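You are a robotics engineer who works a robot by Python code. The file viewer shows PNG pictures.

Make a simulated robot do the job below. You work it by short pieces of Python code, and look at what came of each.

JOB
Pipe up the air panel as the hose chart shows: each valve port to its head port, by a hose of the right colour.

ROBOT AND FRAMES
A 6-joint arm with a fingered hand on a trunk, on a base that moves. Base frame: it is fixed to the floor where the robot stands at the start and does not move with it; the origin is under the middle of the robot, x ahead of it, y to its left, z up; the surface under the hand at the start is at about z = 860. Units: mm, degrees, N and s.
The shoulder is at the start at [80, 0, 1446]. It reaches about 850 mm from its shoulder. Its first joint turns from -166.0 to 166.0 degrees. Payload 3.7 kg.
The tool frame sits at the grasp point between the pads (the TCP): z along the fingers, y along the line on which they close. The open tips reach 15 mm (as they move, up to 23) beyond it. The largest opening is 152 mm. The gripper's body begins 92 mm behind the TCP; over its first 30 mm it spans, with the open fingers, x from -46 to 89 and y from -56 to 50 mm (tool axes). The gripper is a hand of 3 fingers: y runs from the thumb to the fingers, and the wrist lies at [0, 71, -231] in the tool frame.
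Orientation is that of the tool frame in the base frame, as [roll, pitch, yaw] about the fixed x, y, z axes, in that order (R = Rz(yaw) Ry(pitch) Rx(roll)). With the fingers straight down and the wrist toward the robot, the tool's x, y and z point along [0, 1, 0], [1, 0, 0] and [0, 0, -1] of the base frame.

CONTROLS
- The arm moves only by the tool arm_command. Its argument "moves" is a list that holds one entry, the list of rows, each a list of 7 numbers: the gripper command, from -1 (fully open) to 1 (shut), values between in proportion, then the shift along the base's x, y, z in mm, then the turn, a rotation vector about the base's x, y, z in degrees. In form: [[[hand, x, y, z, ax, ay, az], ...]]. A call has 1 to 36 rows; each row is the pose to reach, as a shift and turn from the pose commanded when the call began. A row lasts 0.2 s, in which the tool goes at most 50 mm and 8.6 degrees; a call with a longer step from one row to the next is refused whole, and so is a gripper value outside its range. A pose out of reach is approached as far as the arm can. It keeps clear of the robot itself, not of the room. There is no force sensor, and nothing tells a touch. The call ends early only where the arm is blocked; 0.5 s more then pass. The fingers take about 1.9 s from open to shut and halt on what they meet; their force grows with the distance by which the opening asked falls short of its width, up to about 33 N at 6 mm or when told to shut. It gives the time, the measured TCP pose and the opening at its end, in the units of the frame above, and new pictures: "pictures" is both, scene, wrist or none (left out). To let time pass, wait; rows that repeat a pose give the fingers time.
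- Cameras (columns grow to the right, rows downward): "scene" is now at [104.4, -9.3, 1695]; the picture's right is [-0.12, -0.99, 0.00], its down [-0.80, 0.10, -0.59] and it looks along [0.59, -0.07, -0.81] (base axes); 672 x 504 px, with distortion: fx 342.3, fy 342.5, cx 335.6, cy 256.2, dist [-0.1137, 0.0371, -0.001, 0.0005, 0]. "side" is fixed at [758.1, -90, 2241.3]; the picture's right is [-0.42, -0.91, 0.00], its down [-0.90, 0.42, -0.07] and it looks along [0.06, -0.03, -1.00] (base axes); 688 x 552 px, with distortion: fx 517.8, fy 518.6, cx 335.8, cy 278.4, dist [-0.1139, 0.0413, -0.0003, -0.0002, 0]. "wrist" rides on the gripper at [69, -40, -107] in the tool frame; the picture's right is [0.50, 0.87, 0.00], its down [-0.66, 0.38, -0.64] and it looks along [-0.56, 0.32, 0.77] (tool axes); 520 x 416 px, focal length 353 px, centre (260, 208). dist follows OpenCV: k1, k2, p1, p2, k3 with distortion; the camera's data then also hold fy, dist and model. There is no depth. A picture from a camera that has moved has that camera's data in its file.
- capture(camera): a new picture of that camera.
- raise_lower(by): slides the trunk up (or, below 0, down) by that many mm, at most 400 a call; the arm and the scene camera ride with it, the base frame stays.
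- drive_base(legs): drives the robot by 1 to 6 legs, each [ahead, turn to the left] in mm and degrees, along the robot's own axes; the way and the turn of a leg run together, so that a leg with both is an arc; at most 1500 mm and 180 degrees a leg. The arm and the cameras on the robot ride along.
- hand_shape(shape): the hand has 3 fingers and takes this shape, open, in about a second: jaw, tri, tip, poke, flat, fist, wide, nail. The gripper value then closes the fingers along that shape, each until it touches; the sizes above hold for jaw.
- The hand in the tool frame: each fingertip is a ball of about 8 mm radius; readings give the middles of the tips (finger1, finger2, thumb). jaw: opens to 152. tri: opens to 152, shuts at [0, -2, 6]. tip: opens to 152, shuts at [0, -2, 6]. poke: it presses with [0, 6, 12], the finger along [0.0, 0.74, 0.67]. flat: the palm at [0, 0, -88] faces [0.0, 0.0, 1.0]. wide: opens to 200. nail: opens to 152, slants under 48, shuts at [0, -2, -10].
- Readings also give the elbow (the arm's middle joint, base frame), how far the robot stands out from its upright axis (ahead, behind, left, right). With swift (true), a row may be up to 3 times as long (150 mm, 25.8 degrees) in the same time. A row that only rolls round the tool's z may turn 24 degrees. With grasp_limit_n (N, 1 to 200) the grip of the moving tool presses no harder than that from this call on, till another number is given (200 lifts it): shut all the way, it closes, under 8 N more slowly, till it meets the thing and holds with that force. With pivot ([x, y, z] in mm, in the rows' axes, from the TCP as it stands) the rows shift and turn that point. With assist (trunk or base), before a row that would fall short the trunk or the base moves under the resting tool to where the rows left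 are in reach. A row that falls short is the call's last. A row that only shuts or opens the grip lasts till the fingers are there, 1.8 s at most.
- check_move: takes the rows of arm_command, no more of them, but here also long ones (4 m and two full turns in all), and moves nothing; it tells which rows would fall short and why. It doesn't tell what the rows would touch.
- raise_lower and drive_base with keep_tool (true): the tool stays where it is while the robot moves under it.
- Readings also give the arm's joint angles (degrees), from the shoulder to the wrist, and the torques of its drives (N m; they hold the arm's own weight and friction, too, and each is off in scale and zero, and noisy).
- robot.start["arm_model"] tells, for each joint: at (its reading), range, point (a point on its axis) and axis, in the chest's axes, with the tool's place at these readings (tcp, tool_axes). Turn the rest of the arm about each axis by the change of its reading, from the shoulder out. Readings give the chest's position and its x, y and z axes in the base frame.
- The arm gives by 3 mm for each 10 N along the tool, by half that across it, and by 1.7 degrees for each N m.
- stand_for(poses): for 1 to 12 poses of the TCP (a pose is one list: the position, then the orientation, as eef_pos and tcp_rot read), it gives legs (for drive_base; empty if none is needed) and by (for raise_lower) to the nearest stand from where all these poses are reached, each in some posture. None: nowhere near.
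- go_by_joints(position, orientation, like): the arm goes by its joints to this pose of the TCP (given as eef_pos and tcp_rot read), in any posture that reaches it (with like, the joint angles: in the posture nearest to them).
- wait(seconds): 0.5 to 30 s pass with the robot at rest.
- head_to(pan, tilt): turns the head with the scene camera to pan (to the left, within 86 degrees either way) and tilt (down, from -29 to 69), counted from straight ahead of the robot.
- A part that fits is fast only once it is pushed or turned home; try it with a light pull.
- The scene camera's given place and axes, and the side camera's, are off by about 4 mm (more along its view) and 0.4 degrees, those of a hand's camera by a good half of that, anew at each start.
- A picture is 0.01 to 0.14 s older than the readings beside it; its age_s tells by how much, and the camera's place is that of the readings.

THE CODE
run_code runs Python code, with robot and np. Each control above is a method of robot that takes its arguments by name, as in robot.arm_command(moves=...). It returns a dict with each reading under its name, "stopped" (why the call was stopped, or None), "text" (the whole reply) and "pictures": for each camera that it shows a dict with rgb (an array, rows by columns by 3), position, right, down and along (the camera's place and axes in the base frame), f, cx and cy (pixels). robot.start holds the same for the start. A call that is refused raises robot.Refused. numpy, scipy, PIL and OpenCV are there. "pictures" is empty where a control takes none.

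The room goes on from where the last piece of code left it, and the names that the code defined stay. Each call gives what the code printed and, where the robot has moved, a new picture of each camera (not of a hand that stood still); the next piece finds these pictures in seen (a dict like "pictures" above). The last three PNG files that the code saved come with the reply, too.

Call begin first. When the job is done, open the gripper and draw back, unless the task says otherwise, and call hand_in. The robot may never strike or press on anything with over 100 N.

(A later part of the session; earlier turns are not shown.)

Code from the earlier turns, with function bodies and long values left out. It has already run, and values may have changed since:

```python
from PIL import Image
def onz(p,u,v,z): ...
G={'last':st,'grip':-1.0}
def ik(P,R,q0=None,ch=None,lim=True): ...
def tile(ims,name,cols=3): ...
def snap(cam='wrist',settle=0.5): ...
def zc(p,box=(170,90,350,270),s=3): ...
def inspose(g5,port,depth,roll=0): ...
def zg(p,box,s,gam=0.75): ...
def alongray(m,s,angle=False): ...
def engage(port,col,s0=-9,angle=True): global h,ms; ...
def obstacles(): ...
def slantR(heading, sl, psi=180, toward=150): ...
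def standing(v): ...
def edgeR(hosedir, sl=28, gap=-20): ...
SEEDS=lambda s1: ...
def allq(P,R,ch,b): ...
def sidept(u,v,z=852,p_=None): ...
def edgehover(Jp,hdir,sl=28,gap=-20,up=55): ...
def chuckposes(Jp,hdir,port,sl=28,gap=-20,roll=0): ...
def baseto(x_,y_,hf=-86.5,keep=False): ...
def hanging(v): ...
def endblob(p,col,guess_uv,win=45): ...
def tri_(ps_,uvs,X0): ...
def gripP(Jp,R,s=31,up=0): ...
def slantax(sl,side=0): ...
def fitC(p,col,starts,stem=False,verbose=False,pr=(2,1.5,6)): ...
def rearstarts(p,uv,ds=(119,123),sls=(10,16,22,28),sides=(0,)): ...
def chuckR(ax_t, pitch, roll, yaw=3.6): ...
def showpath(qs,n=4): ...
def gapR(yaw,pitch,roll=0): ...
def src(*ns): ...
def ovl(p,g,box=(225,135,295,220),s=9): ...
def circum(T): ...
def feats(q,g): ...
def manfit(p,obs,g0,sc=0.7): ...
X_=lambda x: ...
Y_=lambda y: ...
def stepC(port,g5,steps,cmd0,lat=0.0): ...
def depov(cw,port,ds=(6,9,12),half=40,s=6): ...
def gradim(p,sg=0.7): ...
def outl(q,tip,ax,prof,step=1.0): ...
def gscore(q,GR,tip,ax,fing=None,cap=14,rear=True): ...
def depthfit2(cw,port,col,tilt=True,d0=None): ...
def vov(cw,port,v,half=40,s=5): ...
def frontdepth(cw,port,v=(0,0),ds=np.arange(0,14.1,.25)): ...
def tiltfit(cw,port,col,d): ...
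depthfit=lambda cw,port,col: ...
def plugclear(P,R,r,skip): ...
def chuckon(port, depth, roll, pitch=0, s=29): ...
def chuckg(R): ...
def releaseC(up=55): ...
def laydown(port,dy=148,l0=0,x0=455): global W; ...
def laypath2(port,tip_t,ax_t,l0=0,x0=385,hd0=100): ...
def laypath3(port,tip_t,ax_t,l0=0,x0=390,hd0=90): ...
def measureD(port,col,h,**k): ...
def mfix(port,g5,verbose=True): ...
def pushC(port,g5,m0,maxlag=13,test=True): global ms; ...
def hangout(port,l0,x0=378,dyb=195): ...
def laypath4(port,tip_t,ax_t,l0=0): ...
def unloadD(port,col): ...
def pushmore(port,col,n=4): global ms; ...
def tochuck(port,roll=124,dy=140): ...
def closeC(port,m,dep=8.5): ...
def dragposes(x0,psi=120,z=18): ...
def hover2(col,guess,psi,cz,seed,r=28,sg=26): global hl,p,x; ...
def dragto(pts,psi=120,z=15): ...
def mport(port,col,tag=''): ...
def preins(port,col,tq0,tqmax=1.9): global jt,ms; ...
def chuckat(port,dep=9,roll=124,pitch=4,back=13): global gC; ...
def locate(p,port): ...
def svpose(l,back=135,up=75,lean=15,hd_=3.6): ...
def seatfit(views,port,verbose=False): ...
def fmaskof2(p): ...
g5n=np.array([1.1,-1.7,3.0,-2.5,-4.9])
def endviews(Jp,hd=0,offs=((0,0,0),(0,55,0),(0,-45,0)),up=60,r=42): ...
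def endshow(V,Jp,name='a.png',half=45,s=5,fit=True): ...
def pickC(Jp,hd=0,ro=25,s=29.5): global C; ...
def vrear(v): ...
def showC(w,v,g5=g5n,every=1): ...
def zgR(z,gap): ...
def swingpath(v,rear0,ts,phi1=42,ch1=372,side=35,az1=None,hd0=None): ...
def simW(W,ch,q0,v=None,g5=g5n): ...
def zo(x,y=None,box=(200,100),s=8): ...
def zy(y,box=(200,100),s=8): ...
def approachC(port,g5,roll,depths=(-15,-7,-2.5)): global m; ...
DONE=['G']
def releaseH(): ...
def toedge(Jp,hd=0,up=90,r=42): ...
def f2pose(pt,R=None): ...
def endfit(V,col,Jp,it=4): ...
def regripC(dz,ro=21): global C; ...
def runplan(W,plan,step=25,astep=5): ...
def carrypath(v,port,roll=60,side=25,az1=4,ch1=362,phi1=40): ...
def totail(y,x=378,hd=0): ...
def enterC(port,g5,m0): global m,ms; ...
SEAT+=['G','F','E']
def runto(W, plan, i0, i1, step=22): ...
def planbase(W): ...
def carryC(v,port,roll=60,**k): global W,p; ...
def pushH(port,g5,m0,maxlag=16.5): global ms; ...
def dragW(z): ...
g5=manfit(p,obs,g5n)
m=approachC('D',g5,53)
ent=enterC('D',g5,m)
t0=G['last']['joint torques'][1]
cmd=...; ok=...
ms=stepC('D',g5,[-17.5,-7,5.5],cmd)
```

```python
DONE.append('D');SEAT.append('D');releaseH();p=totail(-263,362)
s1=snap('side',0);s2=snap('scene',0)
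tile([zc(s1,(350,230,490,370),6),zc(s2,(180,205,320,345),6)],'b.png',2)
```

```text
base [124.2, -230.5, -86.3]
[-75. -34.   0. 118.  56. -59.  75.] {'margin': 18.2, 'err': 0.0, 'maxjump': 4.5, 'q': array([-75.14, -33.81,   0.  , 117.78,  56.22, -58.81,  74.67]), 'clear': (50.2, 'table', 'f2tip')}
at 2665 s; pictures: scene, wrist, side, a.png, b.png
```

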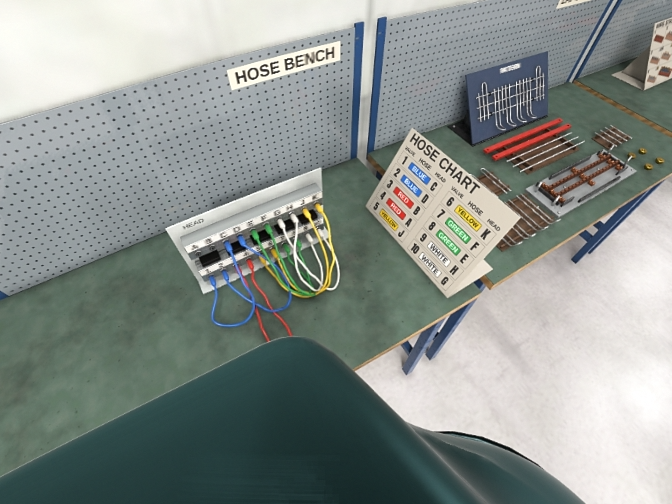

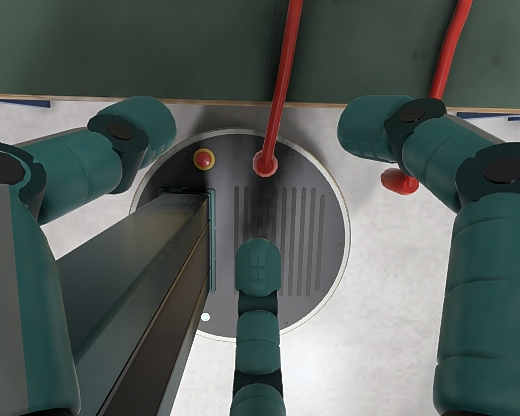

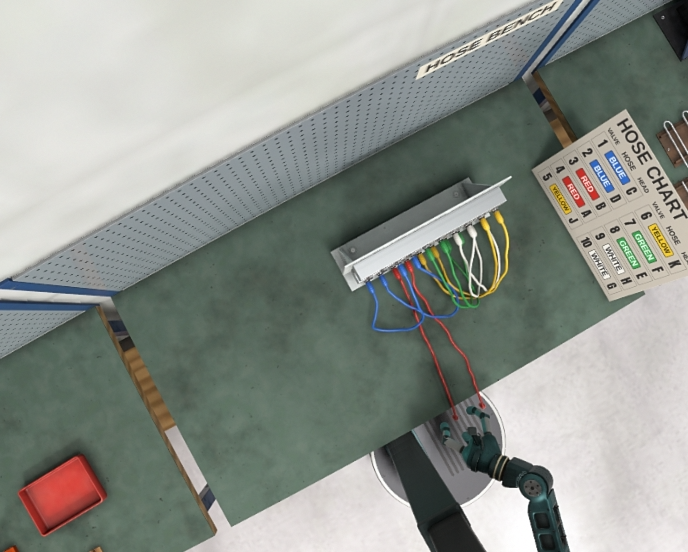

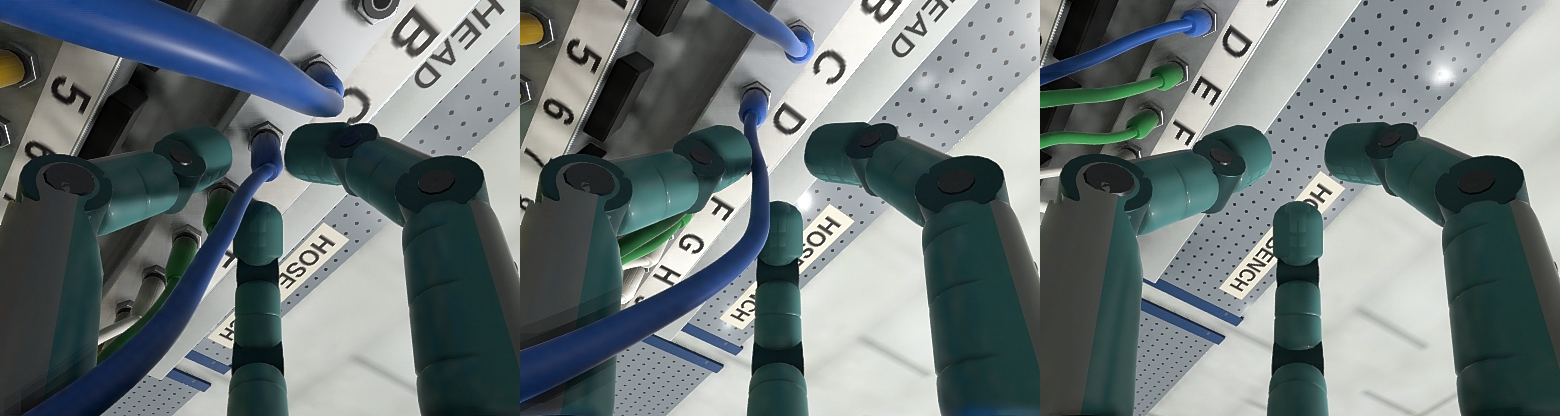

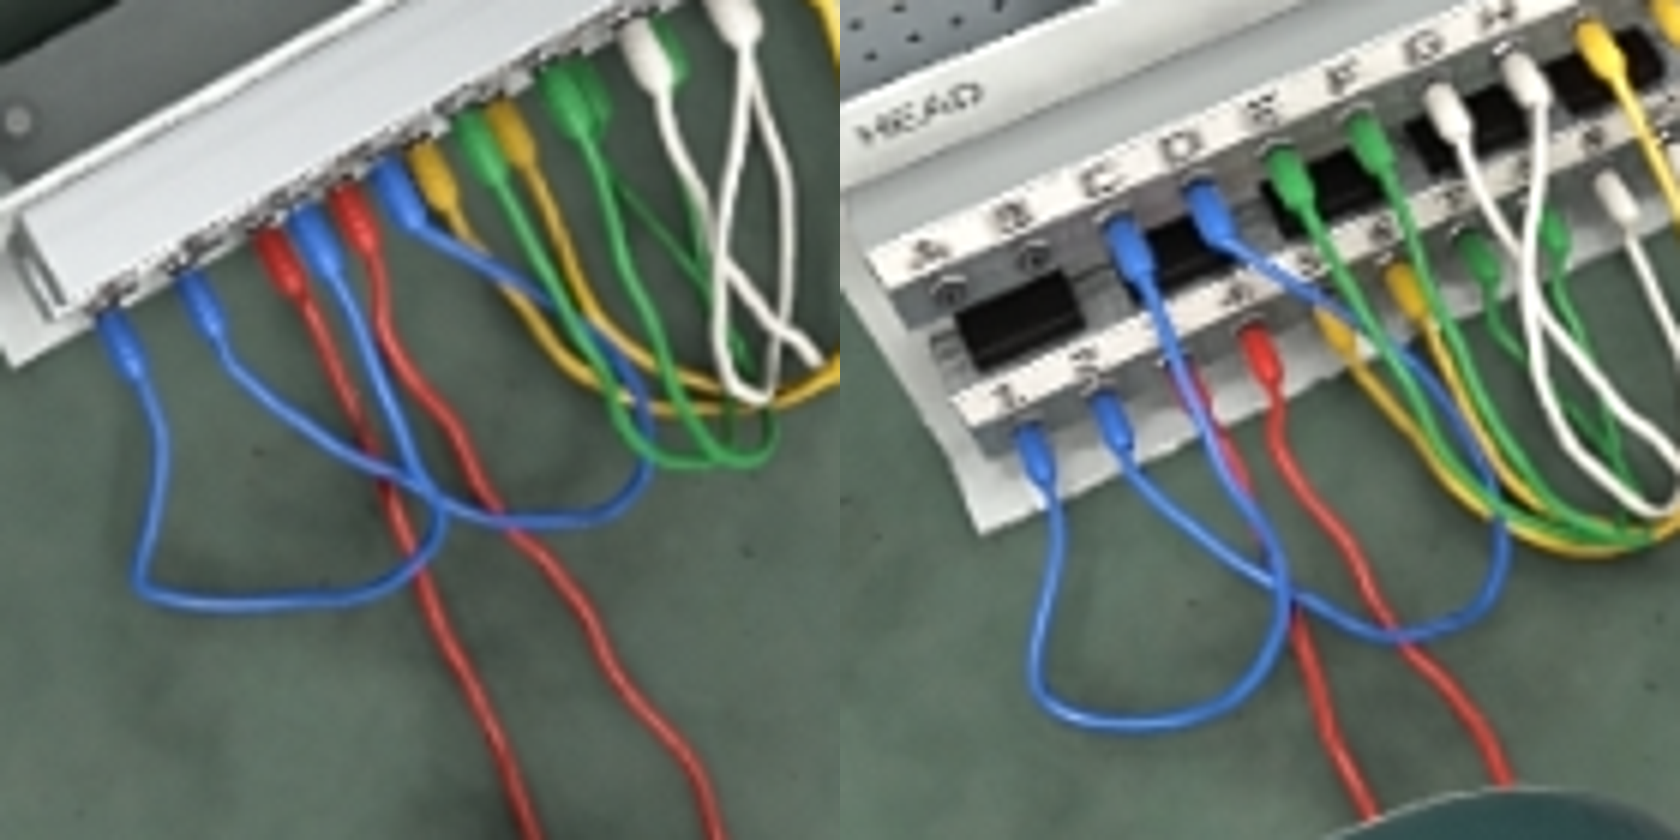

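```python
Jp=onz(p,266,165,856);print(Jp)
V=endviews(Jp,hd=0,offs=((0,-25,0),(0,45,0),(0,0,0)));Jp=endfit(V,'red',Jp);Image.open('a.png').save('b.png')
pickC(Jp+[1.5,0,0],hd=-5,ro=24,s=28.5)
```

```text
[ 363.86 -264.74  856.  ]
-> [ 362.6 -262.6  851.4] [ 0.  -1.  -0.2  0.5  0.2  0.5]
-> [ 362.4 -262.7  850.3] [-0.1 -0.9 -0.2  0.7  0.3  0.2]
-> [ 362.4 -262.7  850.1] [-0.  -0.9 -0.2  0.7  0.2  0.2]
-> [ 362.4 -262.7  850.1] [-0.  -0.9 -0.2  0.8  0.3  0.1]
5 [[13.0, 7.1, 5.0], [-11.2, 6.8, 5.5], [-0.5, -11.7, 6.3]] 11.2
10 [[12.2, 6.9, 5.1], [-11.2, 5.3, 4.6], [-0.5, -11.7, 6.3]] 10.7
18 [[12.2, 6.9, 5.1], [-9.5, 5.7, 5.0], [0.4, -11.4, 5.3]] 10.8
at 2676 s; pictures: scene, wrist, side, b.png, a.png
```

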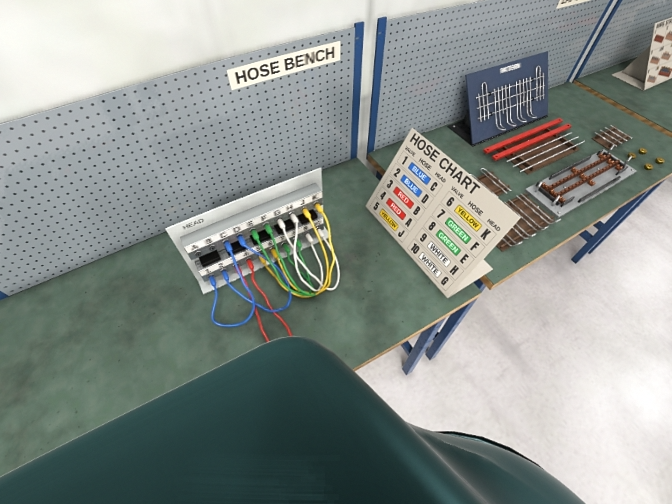

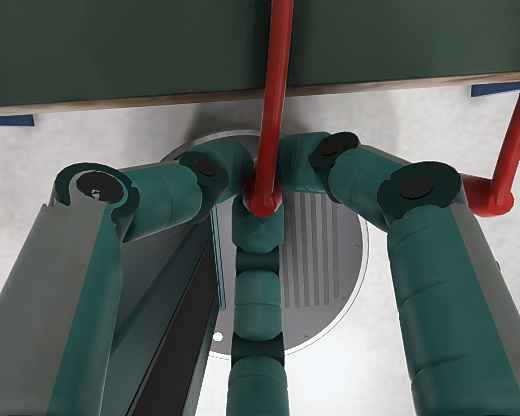

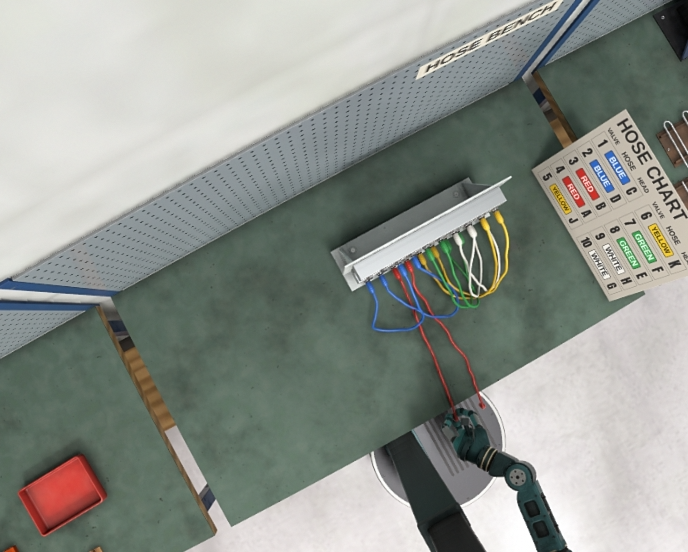

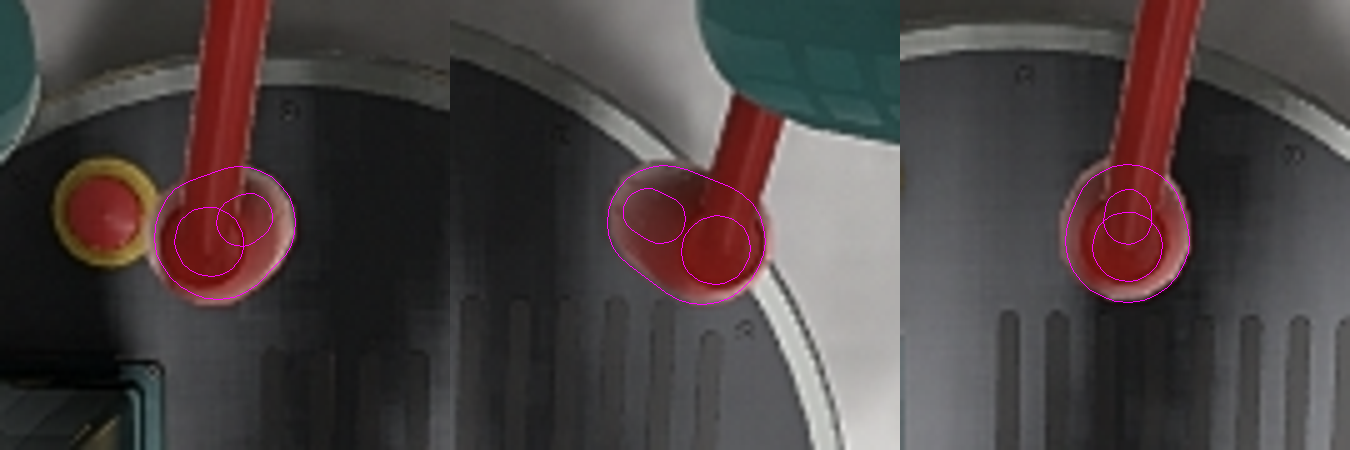

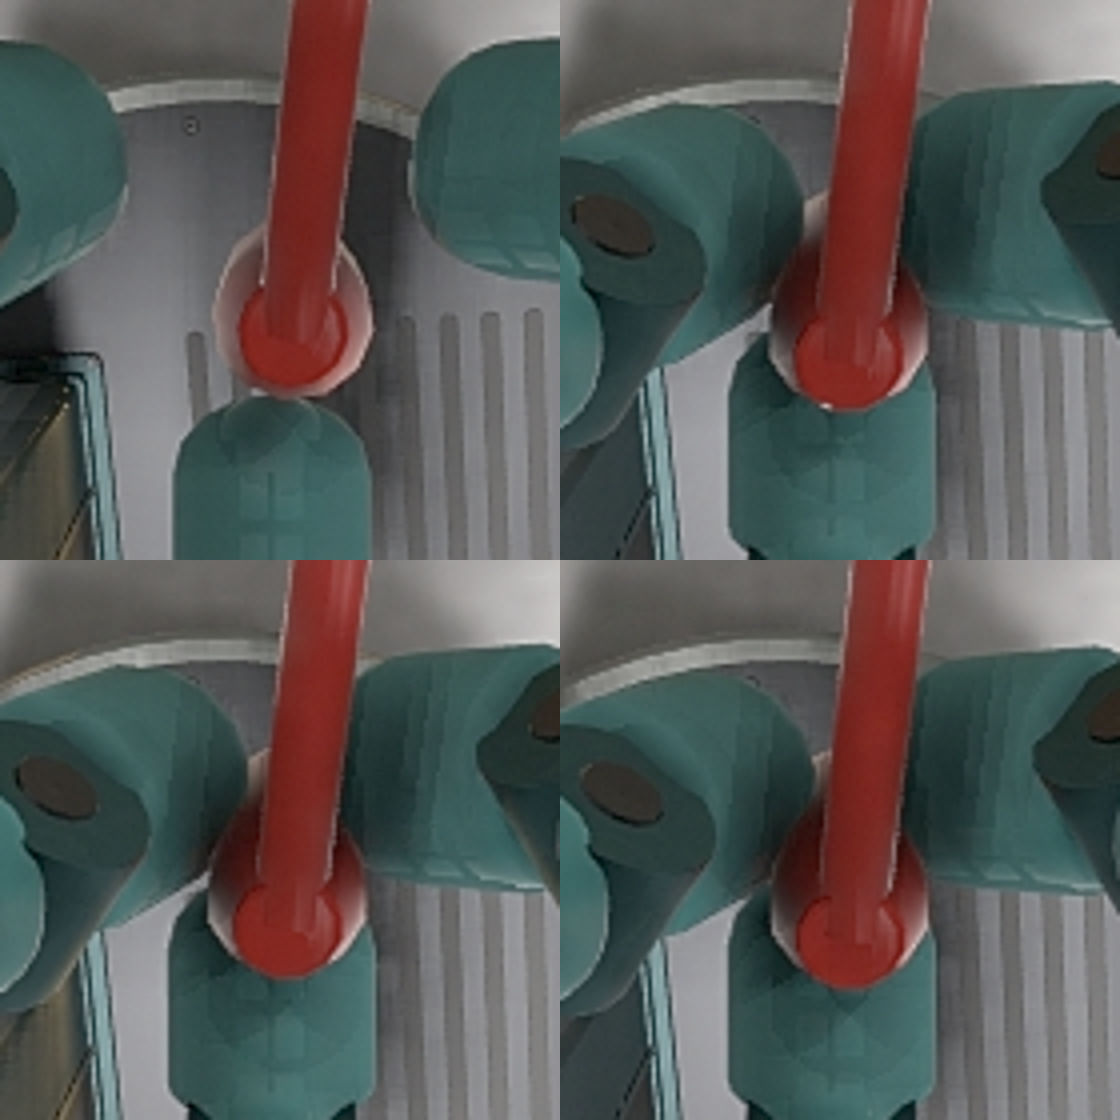

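```python
carryC('3','B',roll=50,az1=0,ch1=352,phi1=39)
```

```text
[(0, 0, 6), (-70.0, 5, 17)]
[[ 12.2   6.9   5.1]
 [ -9.5   5.7   5. ]
 [  0.4 -11.4   5.3]] (['A', 'B'], array([ 0.22,  1.86,  1.73, -0.01, -0.01,  0.02]), 0.003007118158902786) [122.9, -164.3, -86.3]
at 2694 s; pictures: scene, wrist, side, b.png, a.png
```

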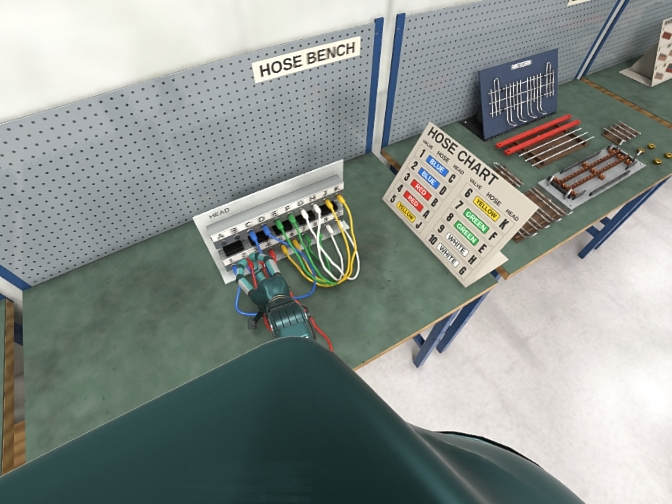

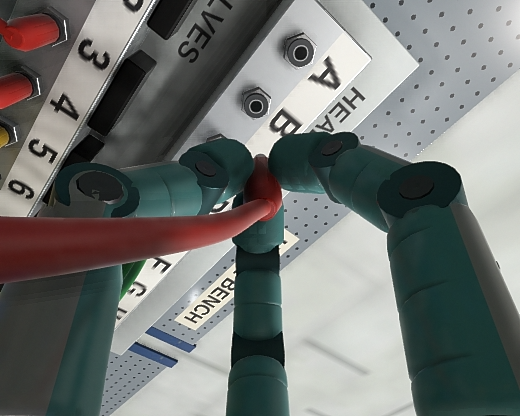

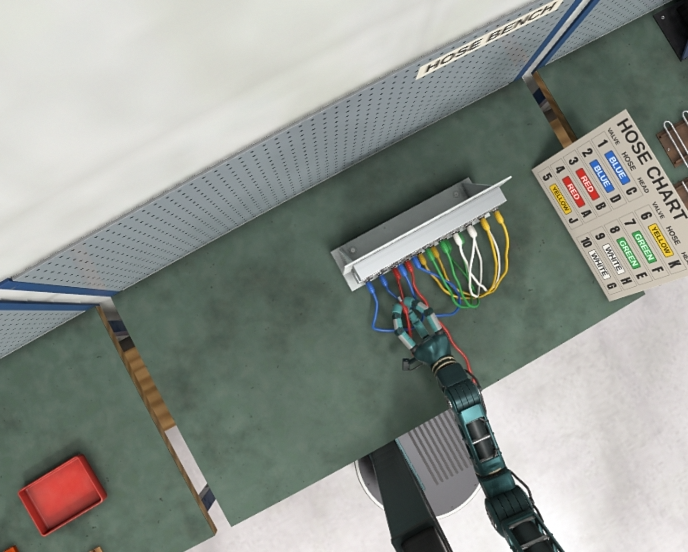

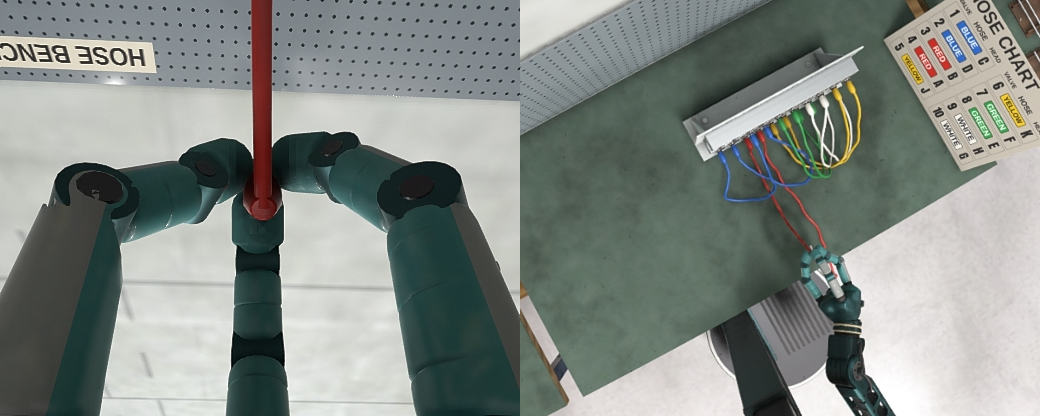

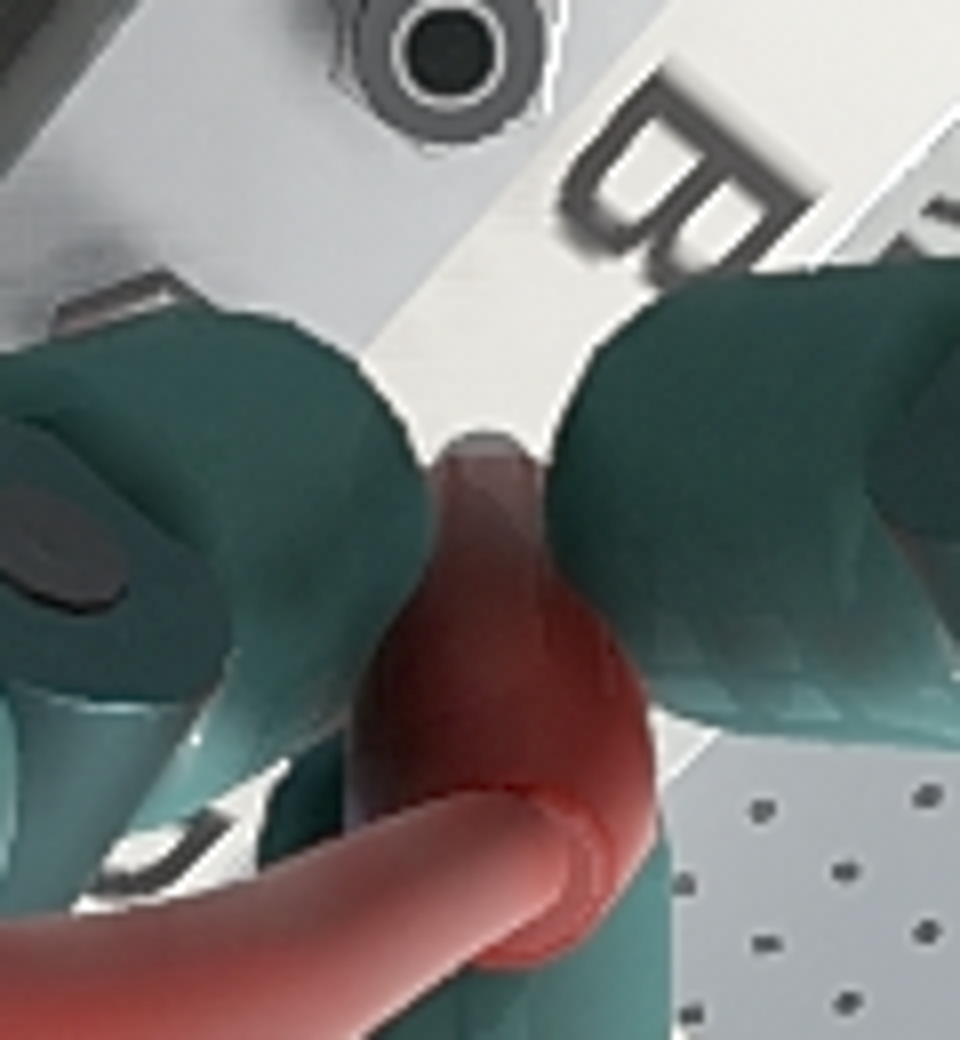

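```python
obs=dict(wl=(zo(342),.5),wr=(zo(660),.4),rb=(zy(968),.4),rr=(zo(613),.6),rt=(zy(783),.8),st=(zy(454),.5),tt=(zy(431),.3),tx=(zo(488),.4))
g5=manfit(p,obs,g5n);print(g5);print(ik(*inspose(g5,'B',30,45)))
for ro in (38,45,50): print(ro,plugclear(*inspose(g5,'B',15,ro),12,'B'),plugclear(*inspose(g5,'B',14,ro),20,'B'))
m=approachC('B',g5,45)
ent=enterC('B',g5,m);print(ent)
```

```text
cc [1.66 0.74 5.13] res [ 0.9 -0.4 -0.2 -0.2  0.6 -0.5  0.3  0.1 -0.2  1.1 -0.1] tip (array([-0.71,  1.1 , 26.87]), array([-0.11,  0.05,  0.99])) sd [0.45 0.3  0.87] [0.4 0.4]
[ 2.69 -0.47 -2.9  -3.01 -6.52]
(array([-85.22,  27.83,   0.  ,  55.07,  -3.46, -35.89, -15.56]), np.float64(0.00035436861566049864))
38 (13.1, 'C', 'f2') (14.2, 'C', 'f2tip')
45 (9.5, 'C', 'f2') (10.9, 'C', 'f2')
50 (6.9, 'C', 'f2') (7.9, 'C', 'f2')
d,l,u [-28.3   0.2  -0.1] ang [-0.2  0.1] ['A', 'B'] off [-0.7  1.2  1.4 -0.   0.  -0. ] tq [-0.48, 10.26, 0.81, 4.0]
d,l,u [-15.1   0.3  -0.2] ang [-0.3  0.1] ['A', 'B'] off [-0.9  0.   1.3  0.   0.  -0. ] tq [-0.9, 11.1, 1.14, 3.71]
d,l,u [-7.3 -0.1 -0. ] ang [-0.2  0.1] ['A'] off [-0.4  0.2  0.8 -0.   0.  -0. ] tq [-1.12, 10.73, 0.57, 3.76]
d,l,u [-3.1  0.3  0.4] ang [-0.3  0.1] ['A'] off [-0.5  0.3  1.3 -0.   0.  -0. ] tq [-0.47, 11.29, 1.75, 4.05]
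cmd 0.0 d,l,u [ 0.6 -0.3  0.4] ang [-0.2  0.2] 1 tq [-0.56, 11.51, 1.15, 4.02, 0.14, 1.24, 0.3] tips [5.1 5.  5.3]
cmd 3.2 d,l,u [ 3.5 -0.2  0.5] ang [-0.3  0.1] 1 tq [-1.03, 11.17, 1.72, 3.13, 0.12, 1.16, 0.33] tips [5.1 5.  5.3]
True
at 2702 s; pictures: scene, wrist, side, a.png, b.png
```

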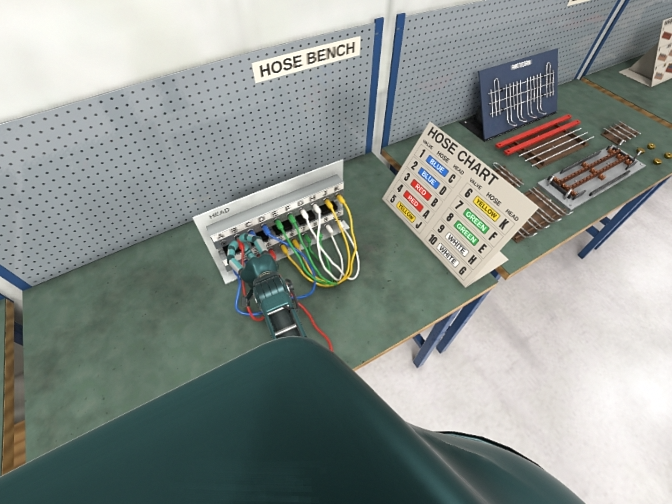

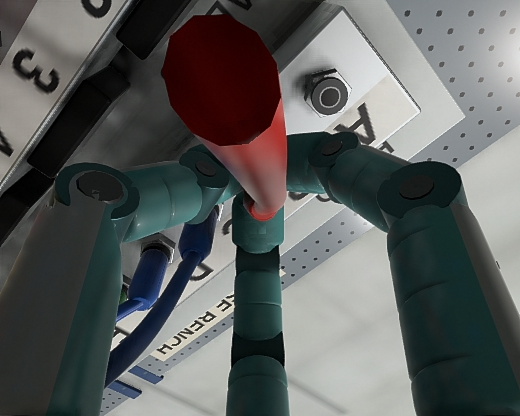

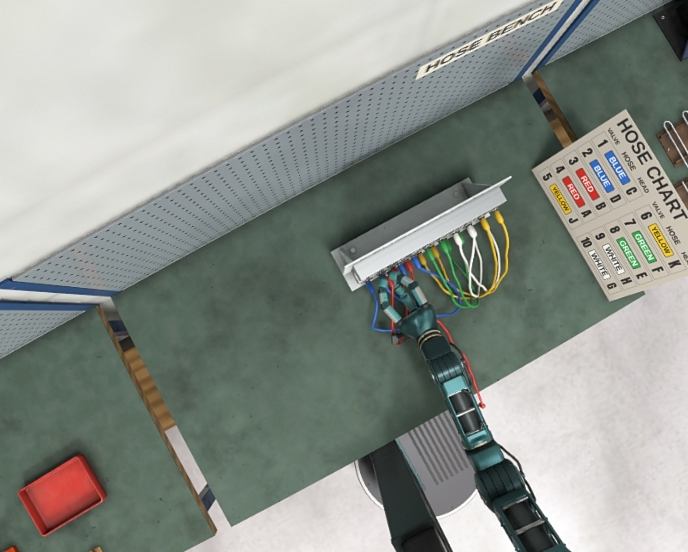

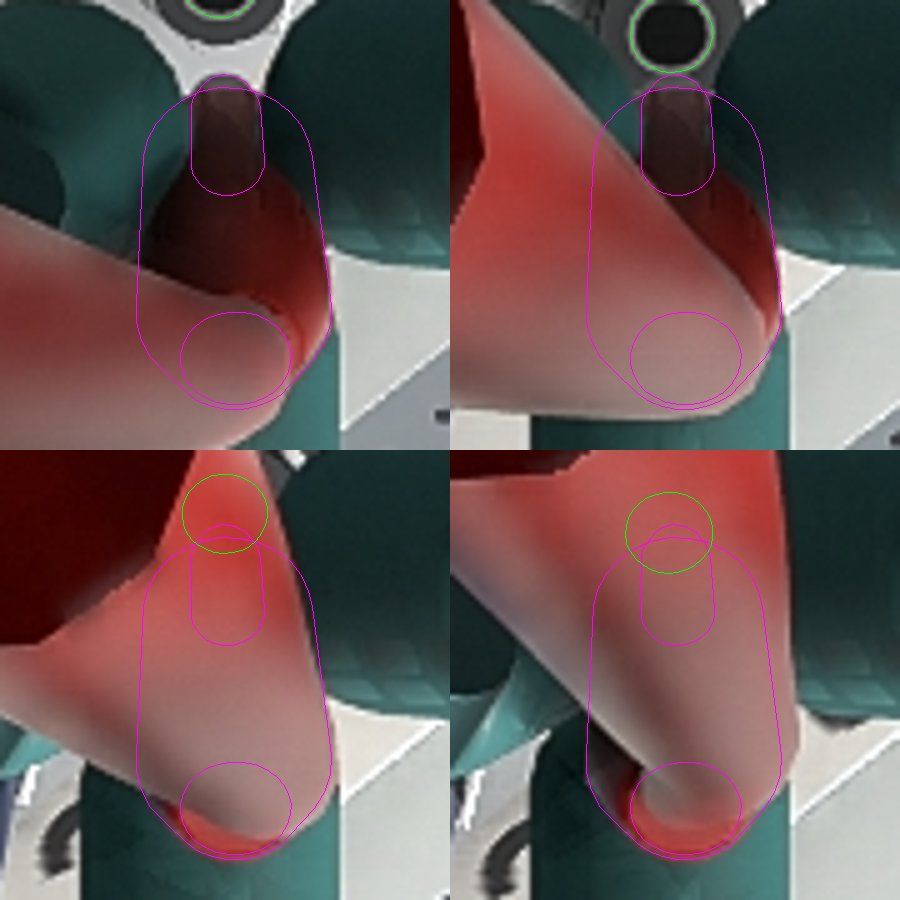

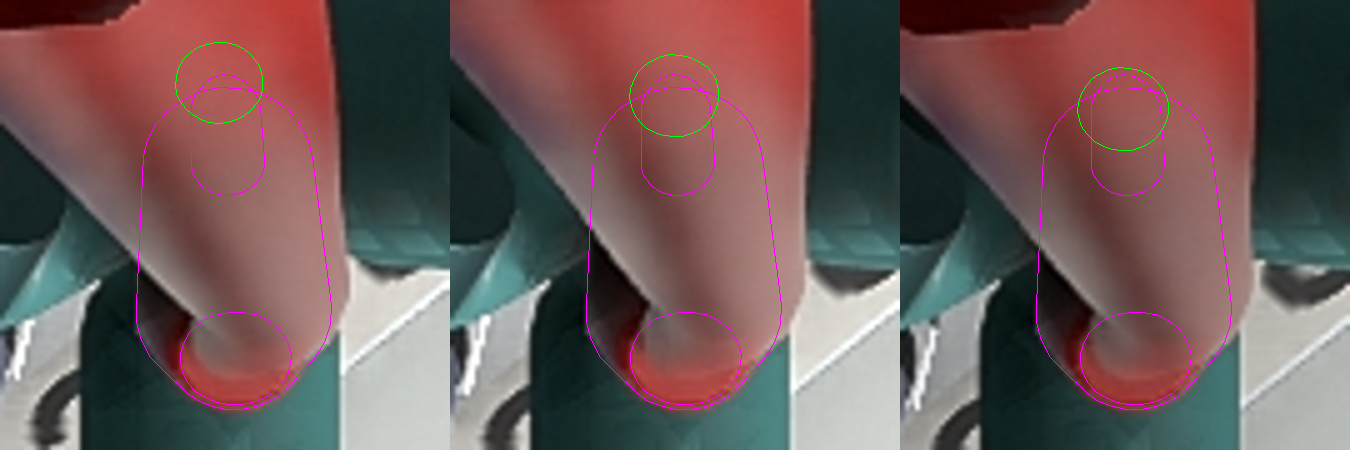

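```python
def pushblind(port,g5,m):
    global ms,cmd
    ms=[m];cmd=m['cmd'];t0=G['last']['joint torques'][1];ok=False
    while cmd-ms[-1]['e'][0]<14 and cmd<29:
        mm=stepC(port,g5,[2.5 if cmd<20 else 1.8],cmd)[0];cmd=mm['cmd'];ms.append(mm)
        if cmd>15 and mm['e'][0]>13 and mm['e'][0]-ms[-2]['e'][0]>2.6: ok=True;break
        if np.abs(mm['e'][1:]).max()>3 or G['last']['joint torques'][1]>t0+9: break
    print(ok,[frontdepth(k['cw'],port) for k in ms[-3:]]);tile([zg(k['p'],(205,120,315,235),4,0.6) for k in ms[-6:]],'c.png',3);return ok
ok=pushblind('B',g5,m)
```

```text
cmd 5.7 d,l,u [5.1 0.  0.5] ang [-0.3  0.2] 1 tq [-1.49, 11.95, 1.33, 3.75, 0.17, 1.41, 0.22] tips [5.1 5.  5.3]
cmd 8.2 d,l,u [6.  0.  0.3] ang [-0.3  0.2] 1 tq [-1.76, 13.12, 1.54, 3.99, 0.13, 1.47, 0.22] tips [5.1 5.  5.3]
cmd 10.7 d,l,u [ 7.2  0.1 -0.1] ang [-0.3  0.2] 1 tq [-1.97, 13.35, 1.17, 4.18, 0.19, 1.46, 0.1] tips [5.1 5.  5.3]
cmd 13.2 d,l,u [8.3 0.  0.1] ang [-0.2  0. ] 1 tq [-1.73, 14.86, 1.03, 3.89, 0.2, 1.87, 0.27] tips [5.1 5.  5.3]
cmd 15.7 d,l,u [10.7 -0.2  0.3] ang [-0.3  0.1] 1 tq [-1.98, 15.92, 1.27, 4.47, 0.18, 1.79, 0.26] tips [5.1 5.  5.3]
cmd 18.2 d,l,u [10.9 -0.1  0.1] ang [-0.3  0.3] 1 tq [-1.92, 16.26, 0.91, 4.52, 0.26, 1.86, 0.21] tips [5.1 5.  5.3]
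cmd 20.7 d,l,u [14.7 -0.3  0.2] ang [-0.3  0.2] 1 tq [-2.06, 15.56, 1.16, 4.58, 0.24, 1.72, 0.17] tips [5.1 5.  5.3]
True [(14.0, 5.3), (12.25, 15.6), (14.0, 5.0)]
at 2709 s; pictures: scene, wrist, side, c.png
```

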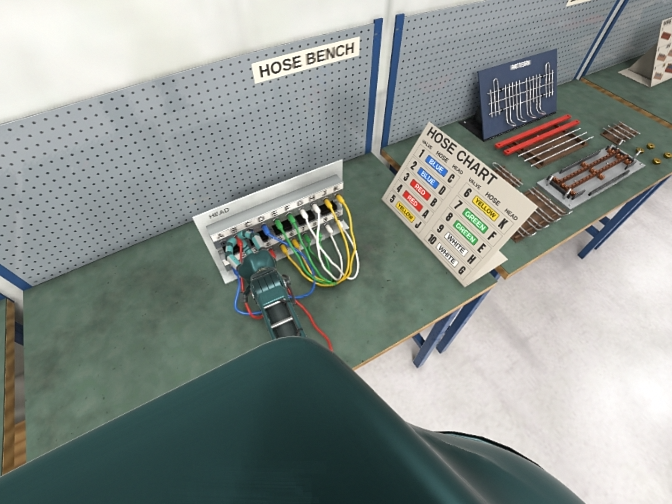

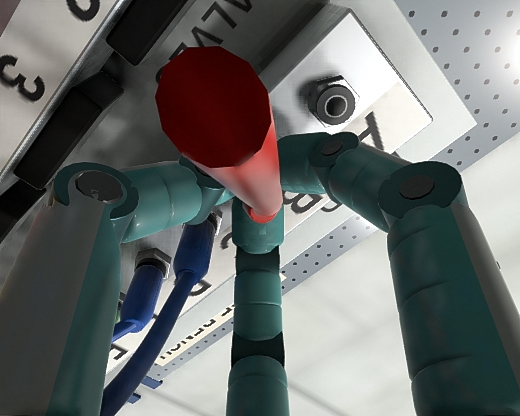

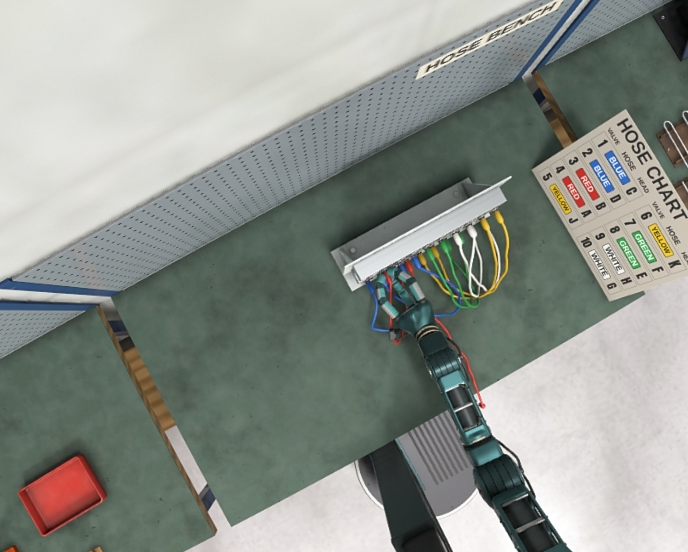

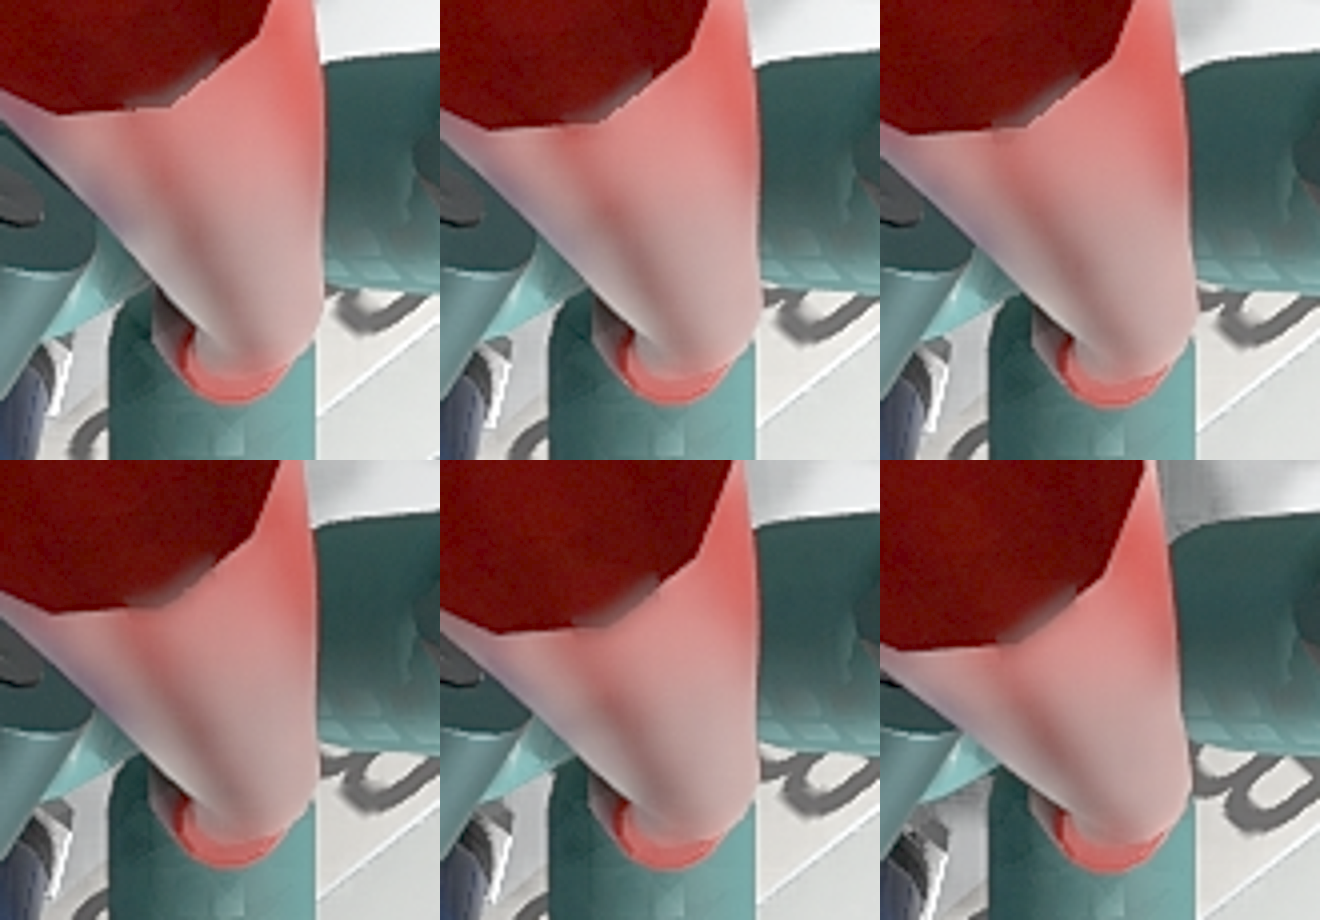

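```python
ms=stepC('B',g5,[1.5,-9,-7,5.5],cmd)
if ms[2]['e'][0]>12:
    DONE.append('B');SEAT.append('B');releaseH()
```

```text
cmd 22.2 d,l,u [14.9 -0.3  0.3] ang [-0.3  0.2] 1 tq [-2.11, 17.09, 1.18, 4.58, 0.21, 2.0, 0.3] tips [5.1 5.  5.3]
cmd 13.2 d,l,u [14.  -0.2  0.5] ang [-0.2  0.2] 1 tq [-1.94, 10.69, 1.06, 3.88, 0.23, 1.02, 0.15] tips [5.1 5.  5.3]
cmd 6.2 d,l,u [11.5  0.   0.4] ang [-0.3  0.4] 1 tq [-1.13, 7.25, 0.85, 2.7, 0.14, 0.4, 0.07] tips [5.1 5.  5.3]
cmd 11.7 d,l,u [12.2 -0.   0.3] ang [-0.3  0.2] 1 tq [-1.01, 10.65, 0.85, 2.96, 0.15, 0.86, 0.08] tips [5.1 5.  5.3]
at 2713 s; pictures: scene, wrist, side
```

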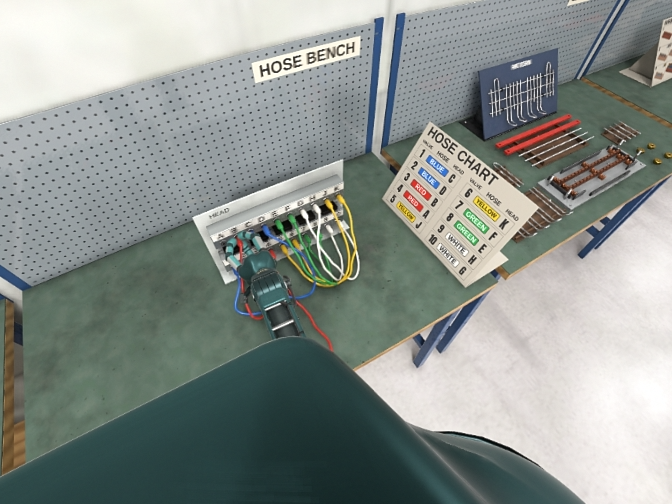

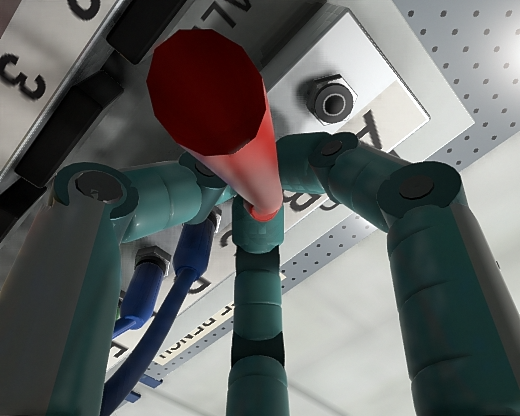

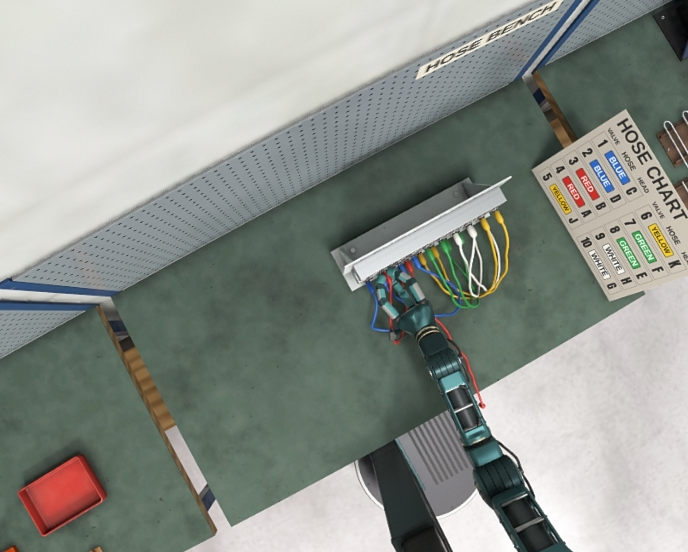

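```python
DONE.append('B');SEAT.append('B');releaseH();p=totail(-340,362)
s1=snap('side',0);s2=snap('scene',0)
tile([zc(s1,(350,230,490,370),6),zc(s2,(160,215,300,355),6)],'b.png',2)
```

```text
base [132.2, -307.5, -86.4]
[-71. -34.   0. 118.  57. -62.  72.] {'margin': 18.4, 'err': 0.0, 'maxjump': 4.3, 'q': array([-71.37, -34.21,   0.  , 117.83,  57.31, -61.84,  71.98]), 'clear': (52.3, 'table', 'f2tip')}
at 2727 s; pictures: scene, wrist, side, a.png, b.png
```

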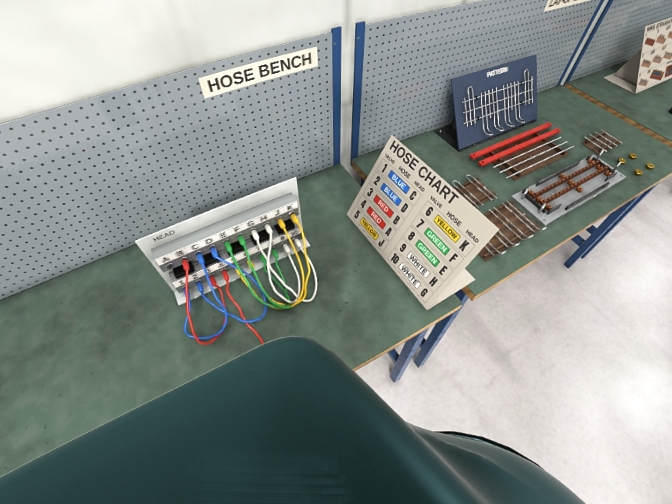

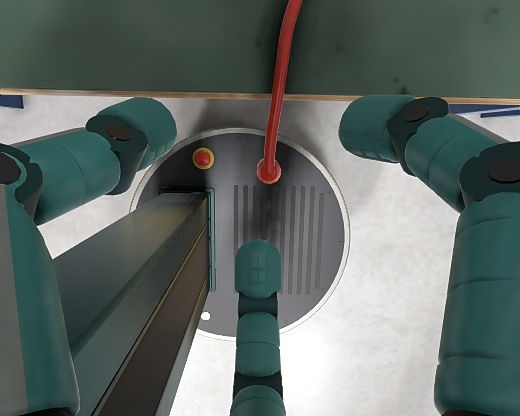

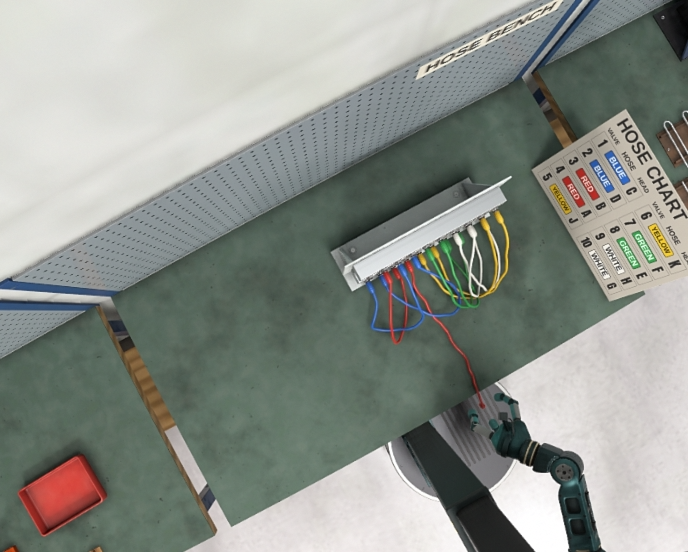

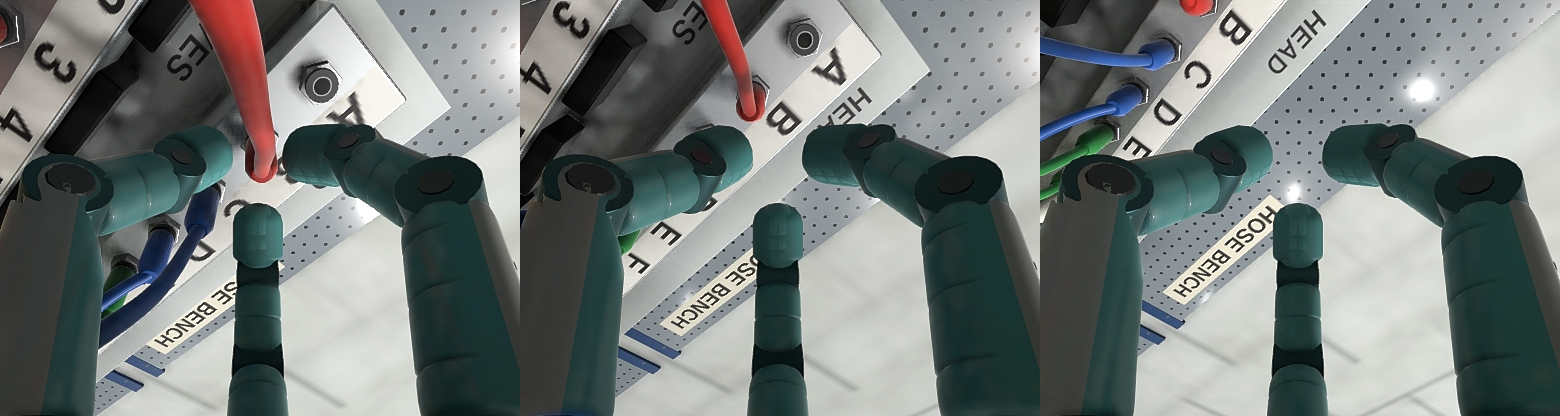

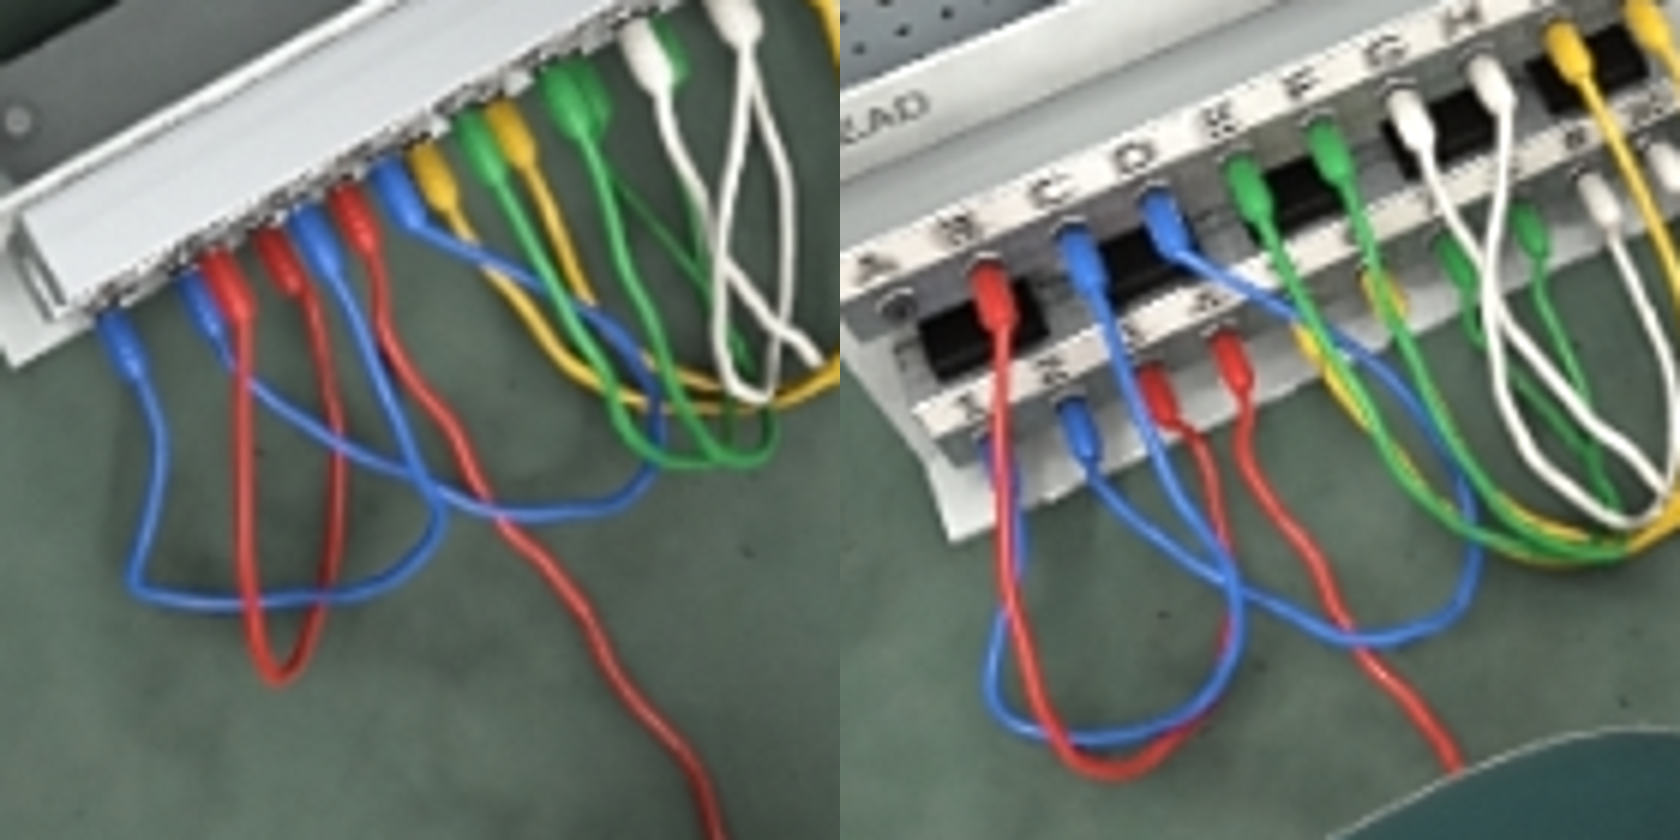

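```python
Jp=onz(p,269,172,853);print(Jp)
V=endviews(Jp,hd=0,offs=((0,-25,0),(0,45,0),(0,0,0)));Jp=endfit(V,'red',Jp);Image.open('a.png').save('b.png')
pickC(Jp+[1.5,0,0],hd=-3,ro=24,s=29.5)
```

```text
[ 359.9 -344.2  853. ]
-> [ 360.1 -343.7  856.2] [ 0.5 -0.1  0.3 -0.  -0.7  0.1]
-> [ 360.2 -343.7  856.9] [ 0.5 -0.1  0.3 -0.1 -0.8  0.3]
-> [ 360.2 -343.7  857. ] [ 0.5 -0.1  0.3 -0.1 -0.8  0.3]
-> [ 360.2 -343.7  857. ] [ 0.5 -0.1  0.3 -0.1 -0.8  0.3]
5 [[13.0, 7.7, 7.3], [-11.5, 6.8, 6.8], [0.0, -11.7, 5.1]] 8.9
10 [[12.1, 7.1, 6.7], [-11.1, 5.4, 6.5], [-0.1, -10.5, 4.7]] 7.6
18 [[12.1, 7.0, 6.0], [-11.5, 5.3, 6.6], [0.2, -9.5, 5.2]] 8.0
at 2740 s; pictures: scene, wrist, side, b.png, a.png
```

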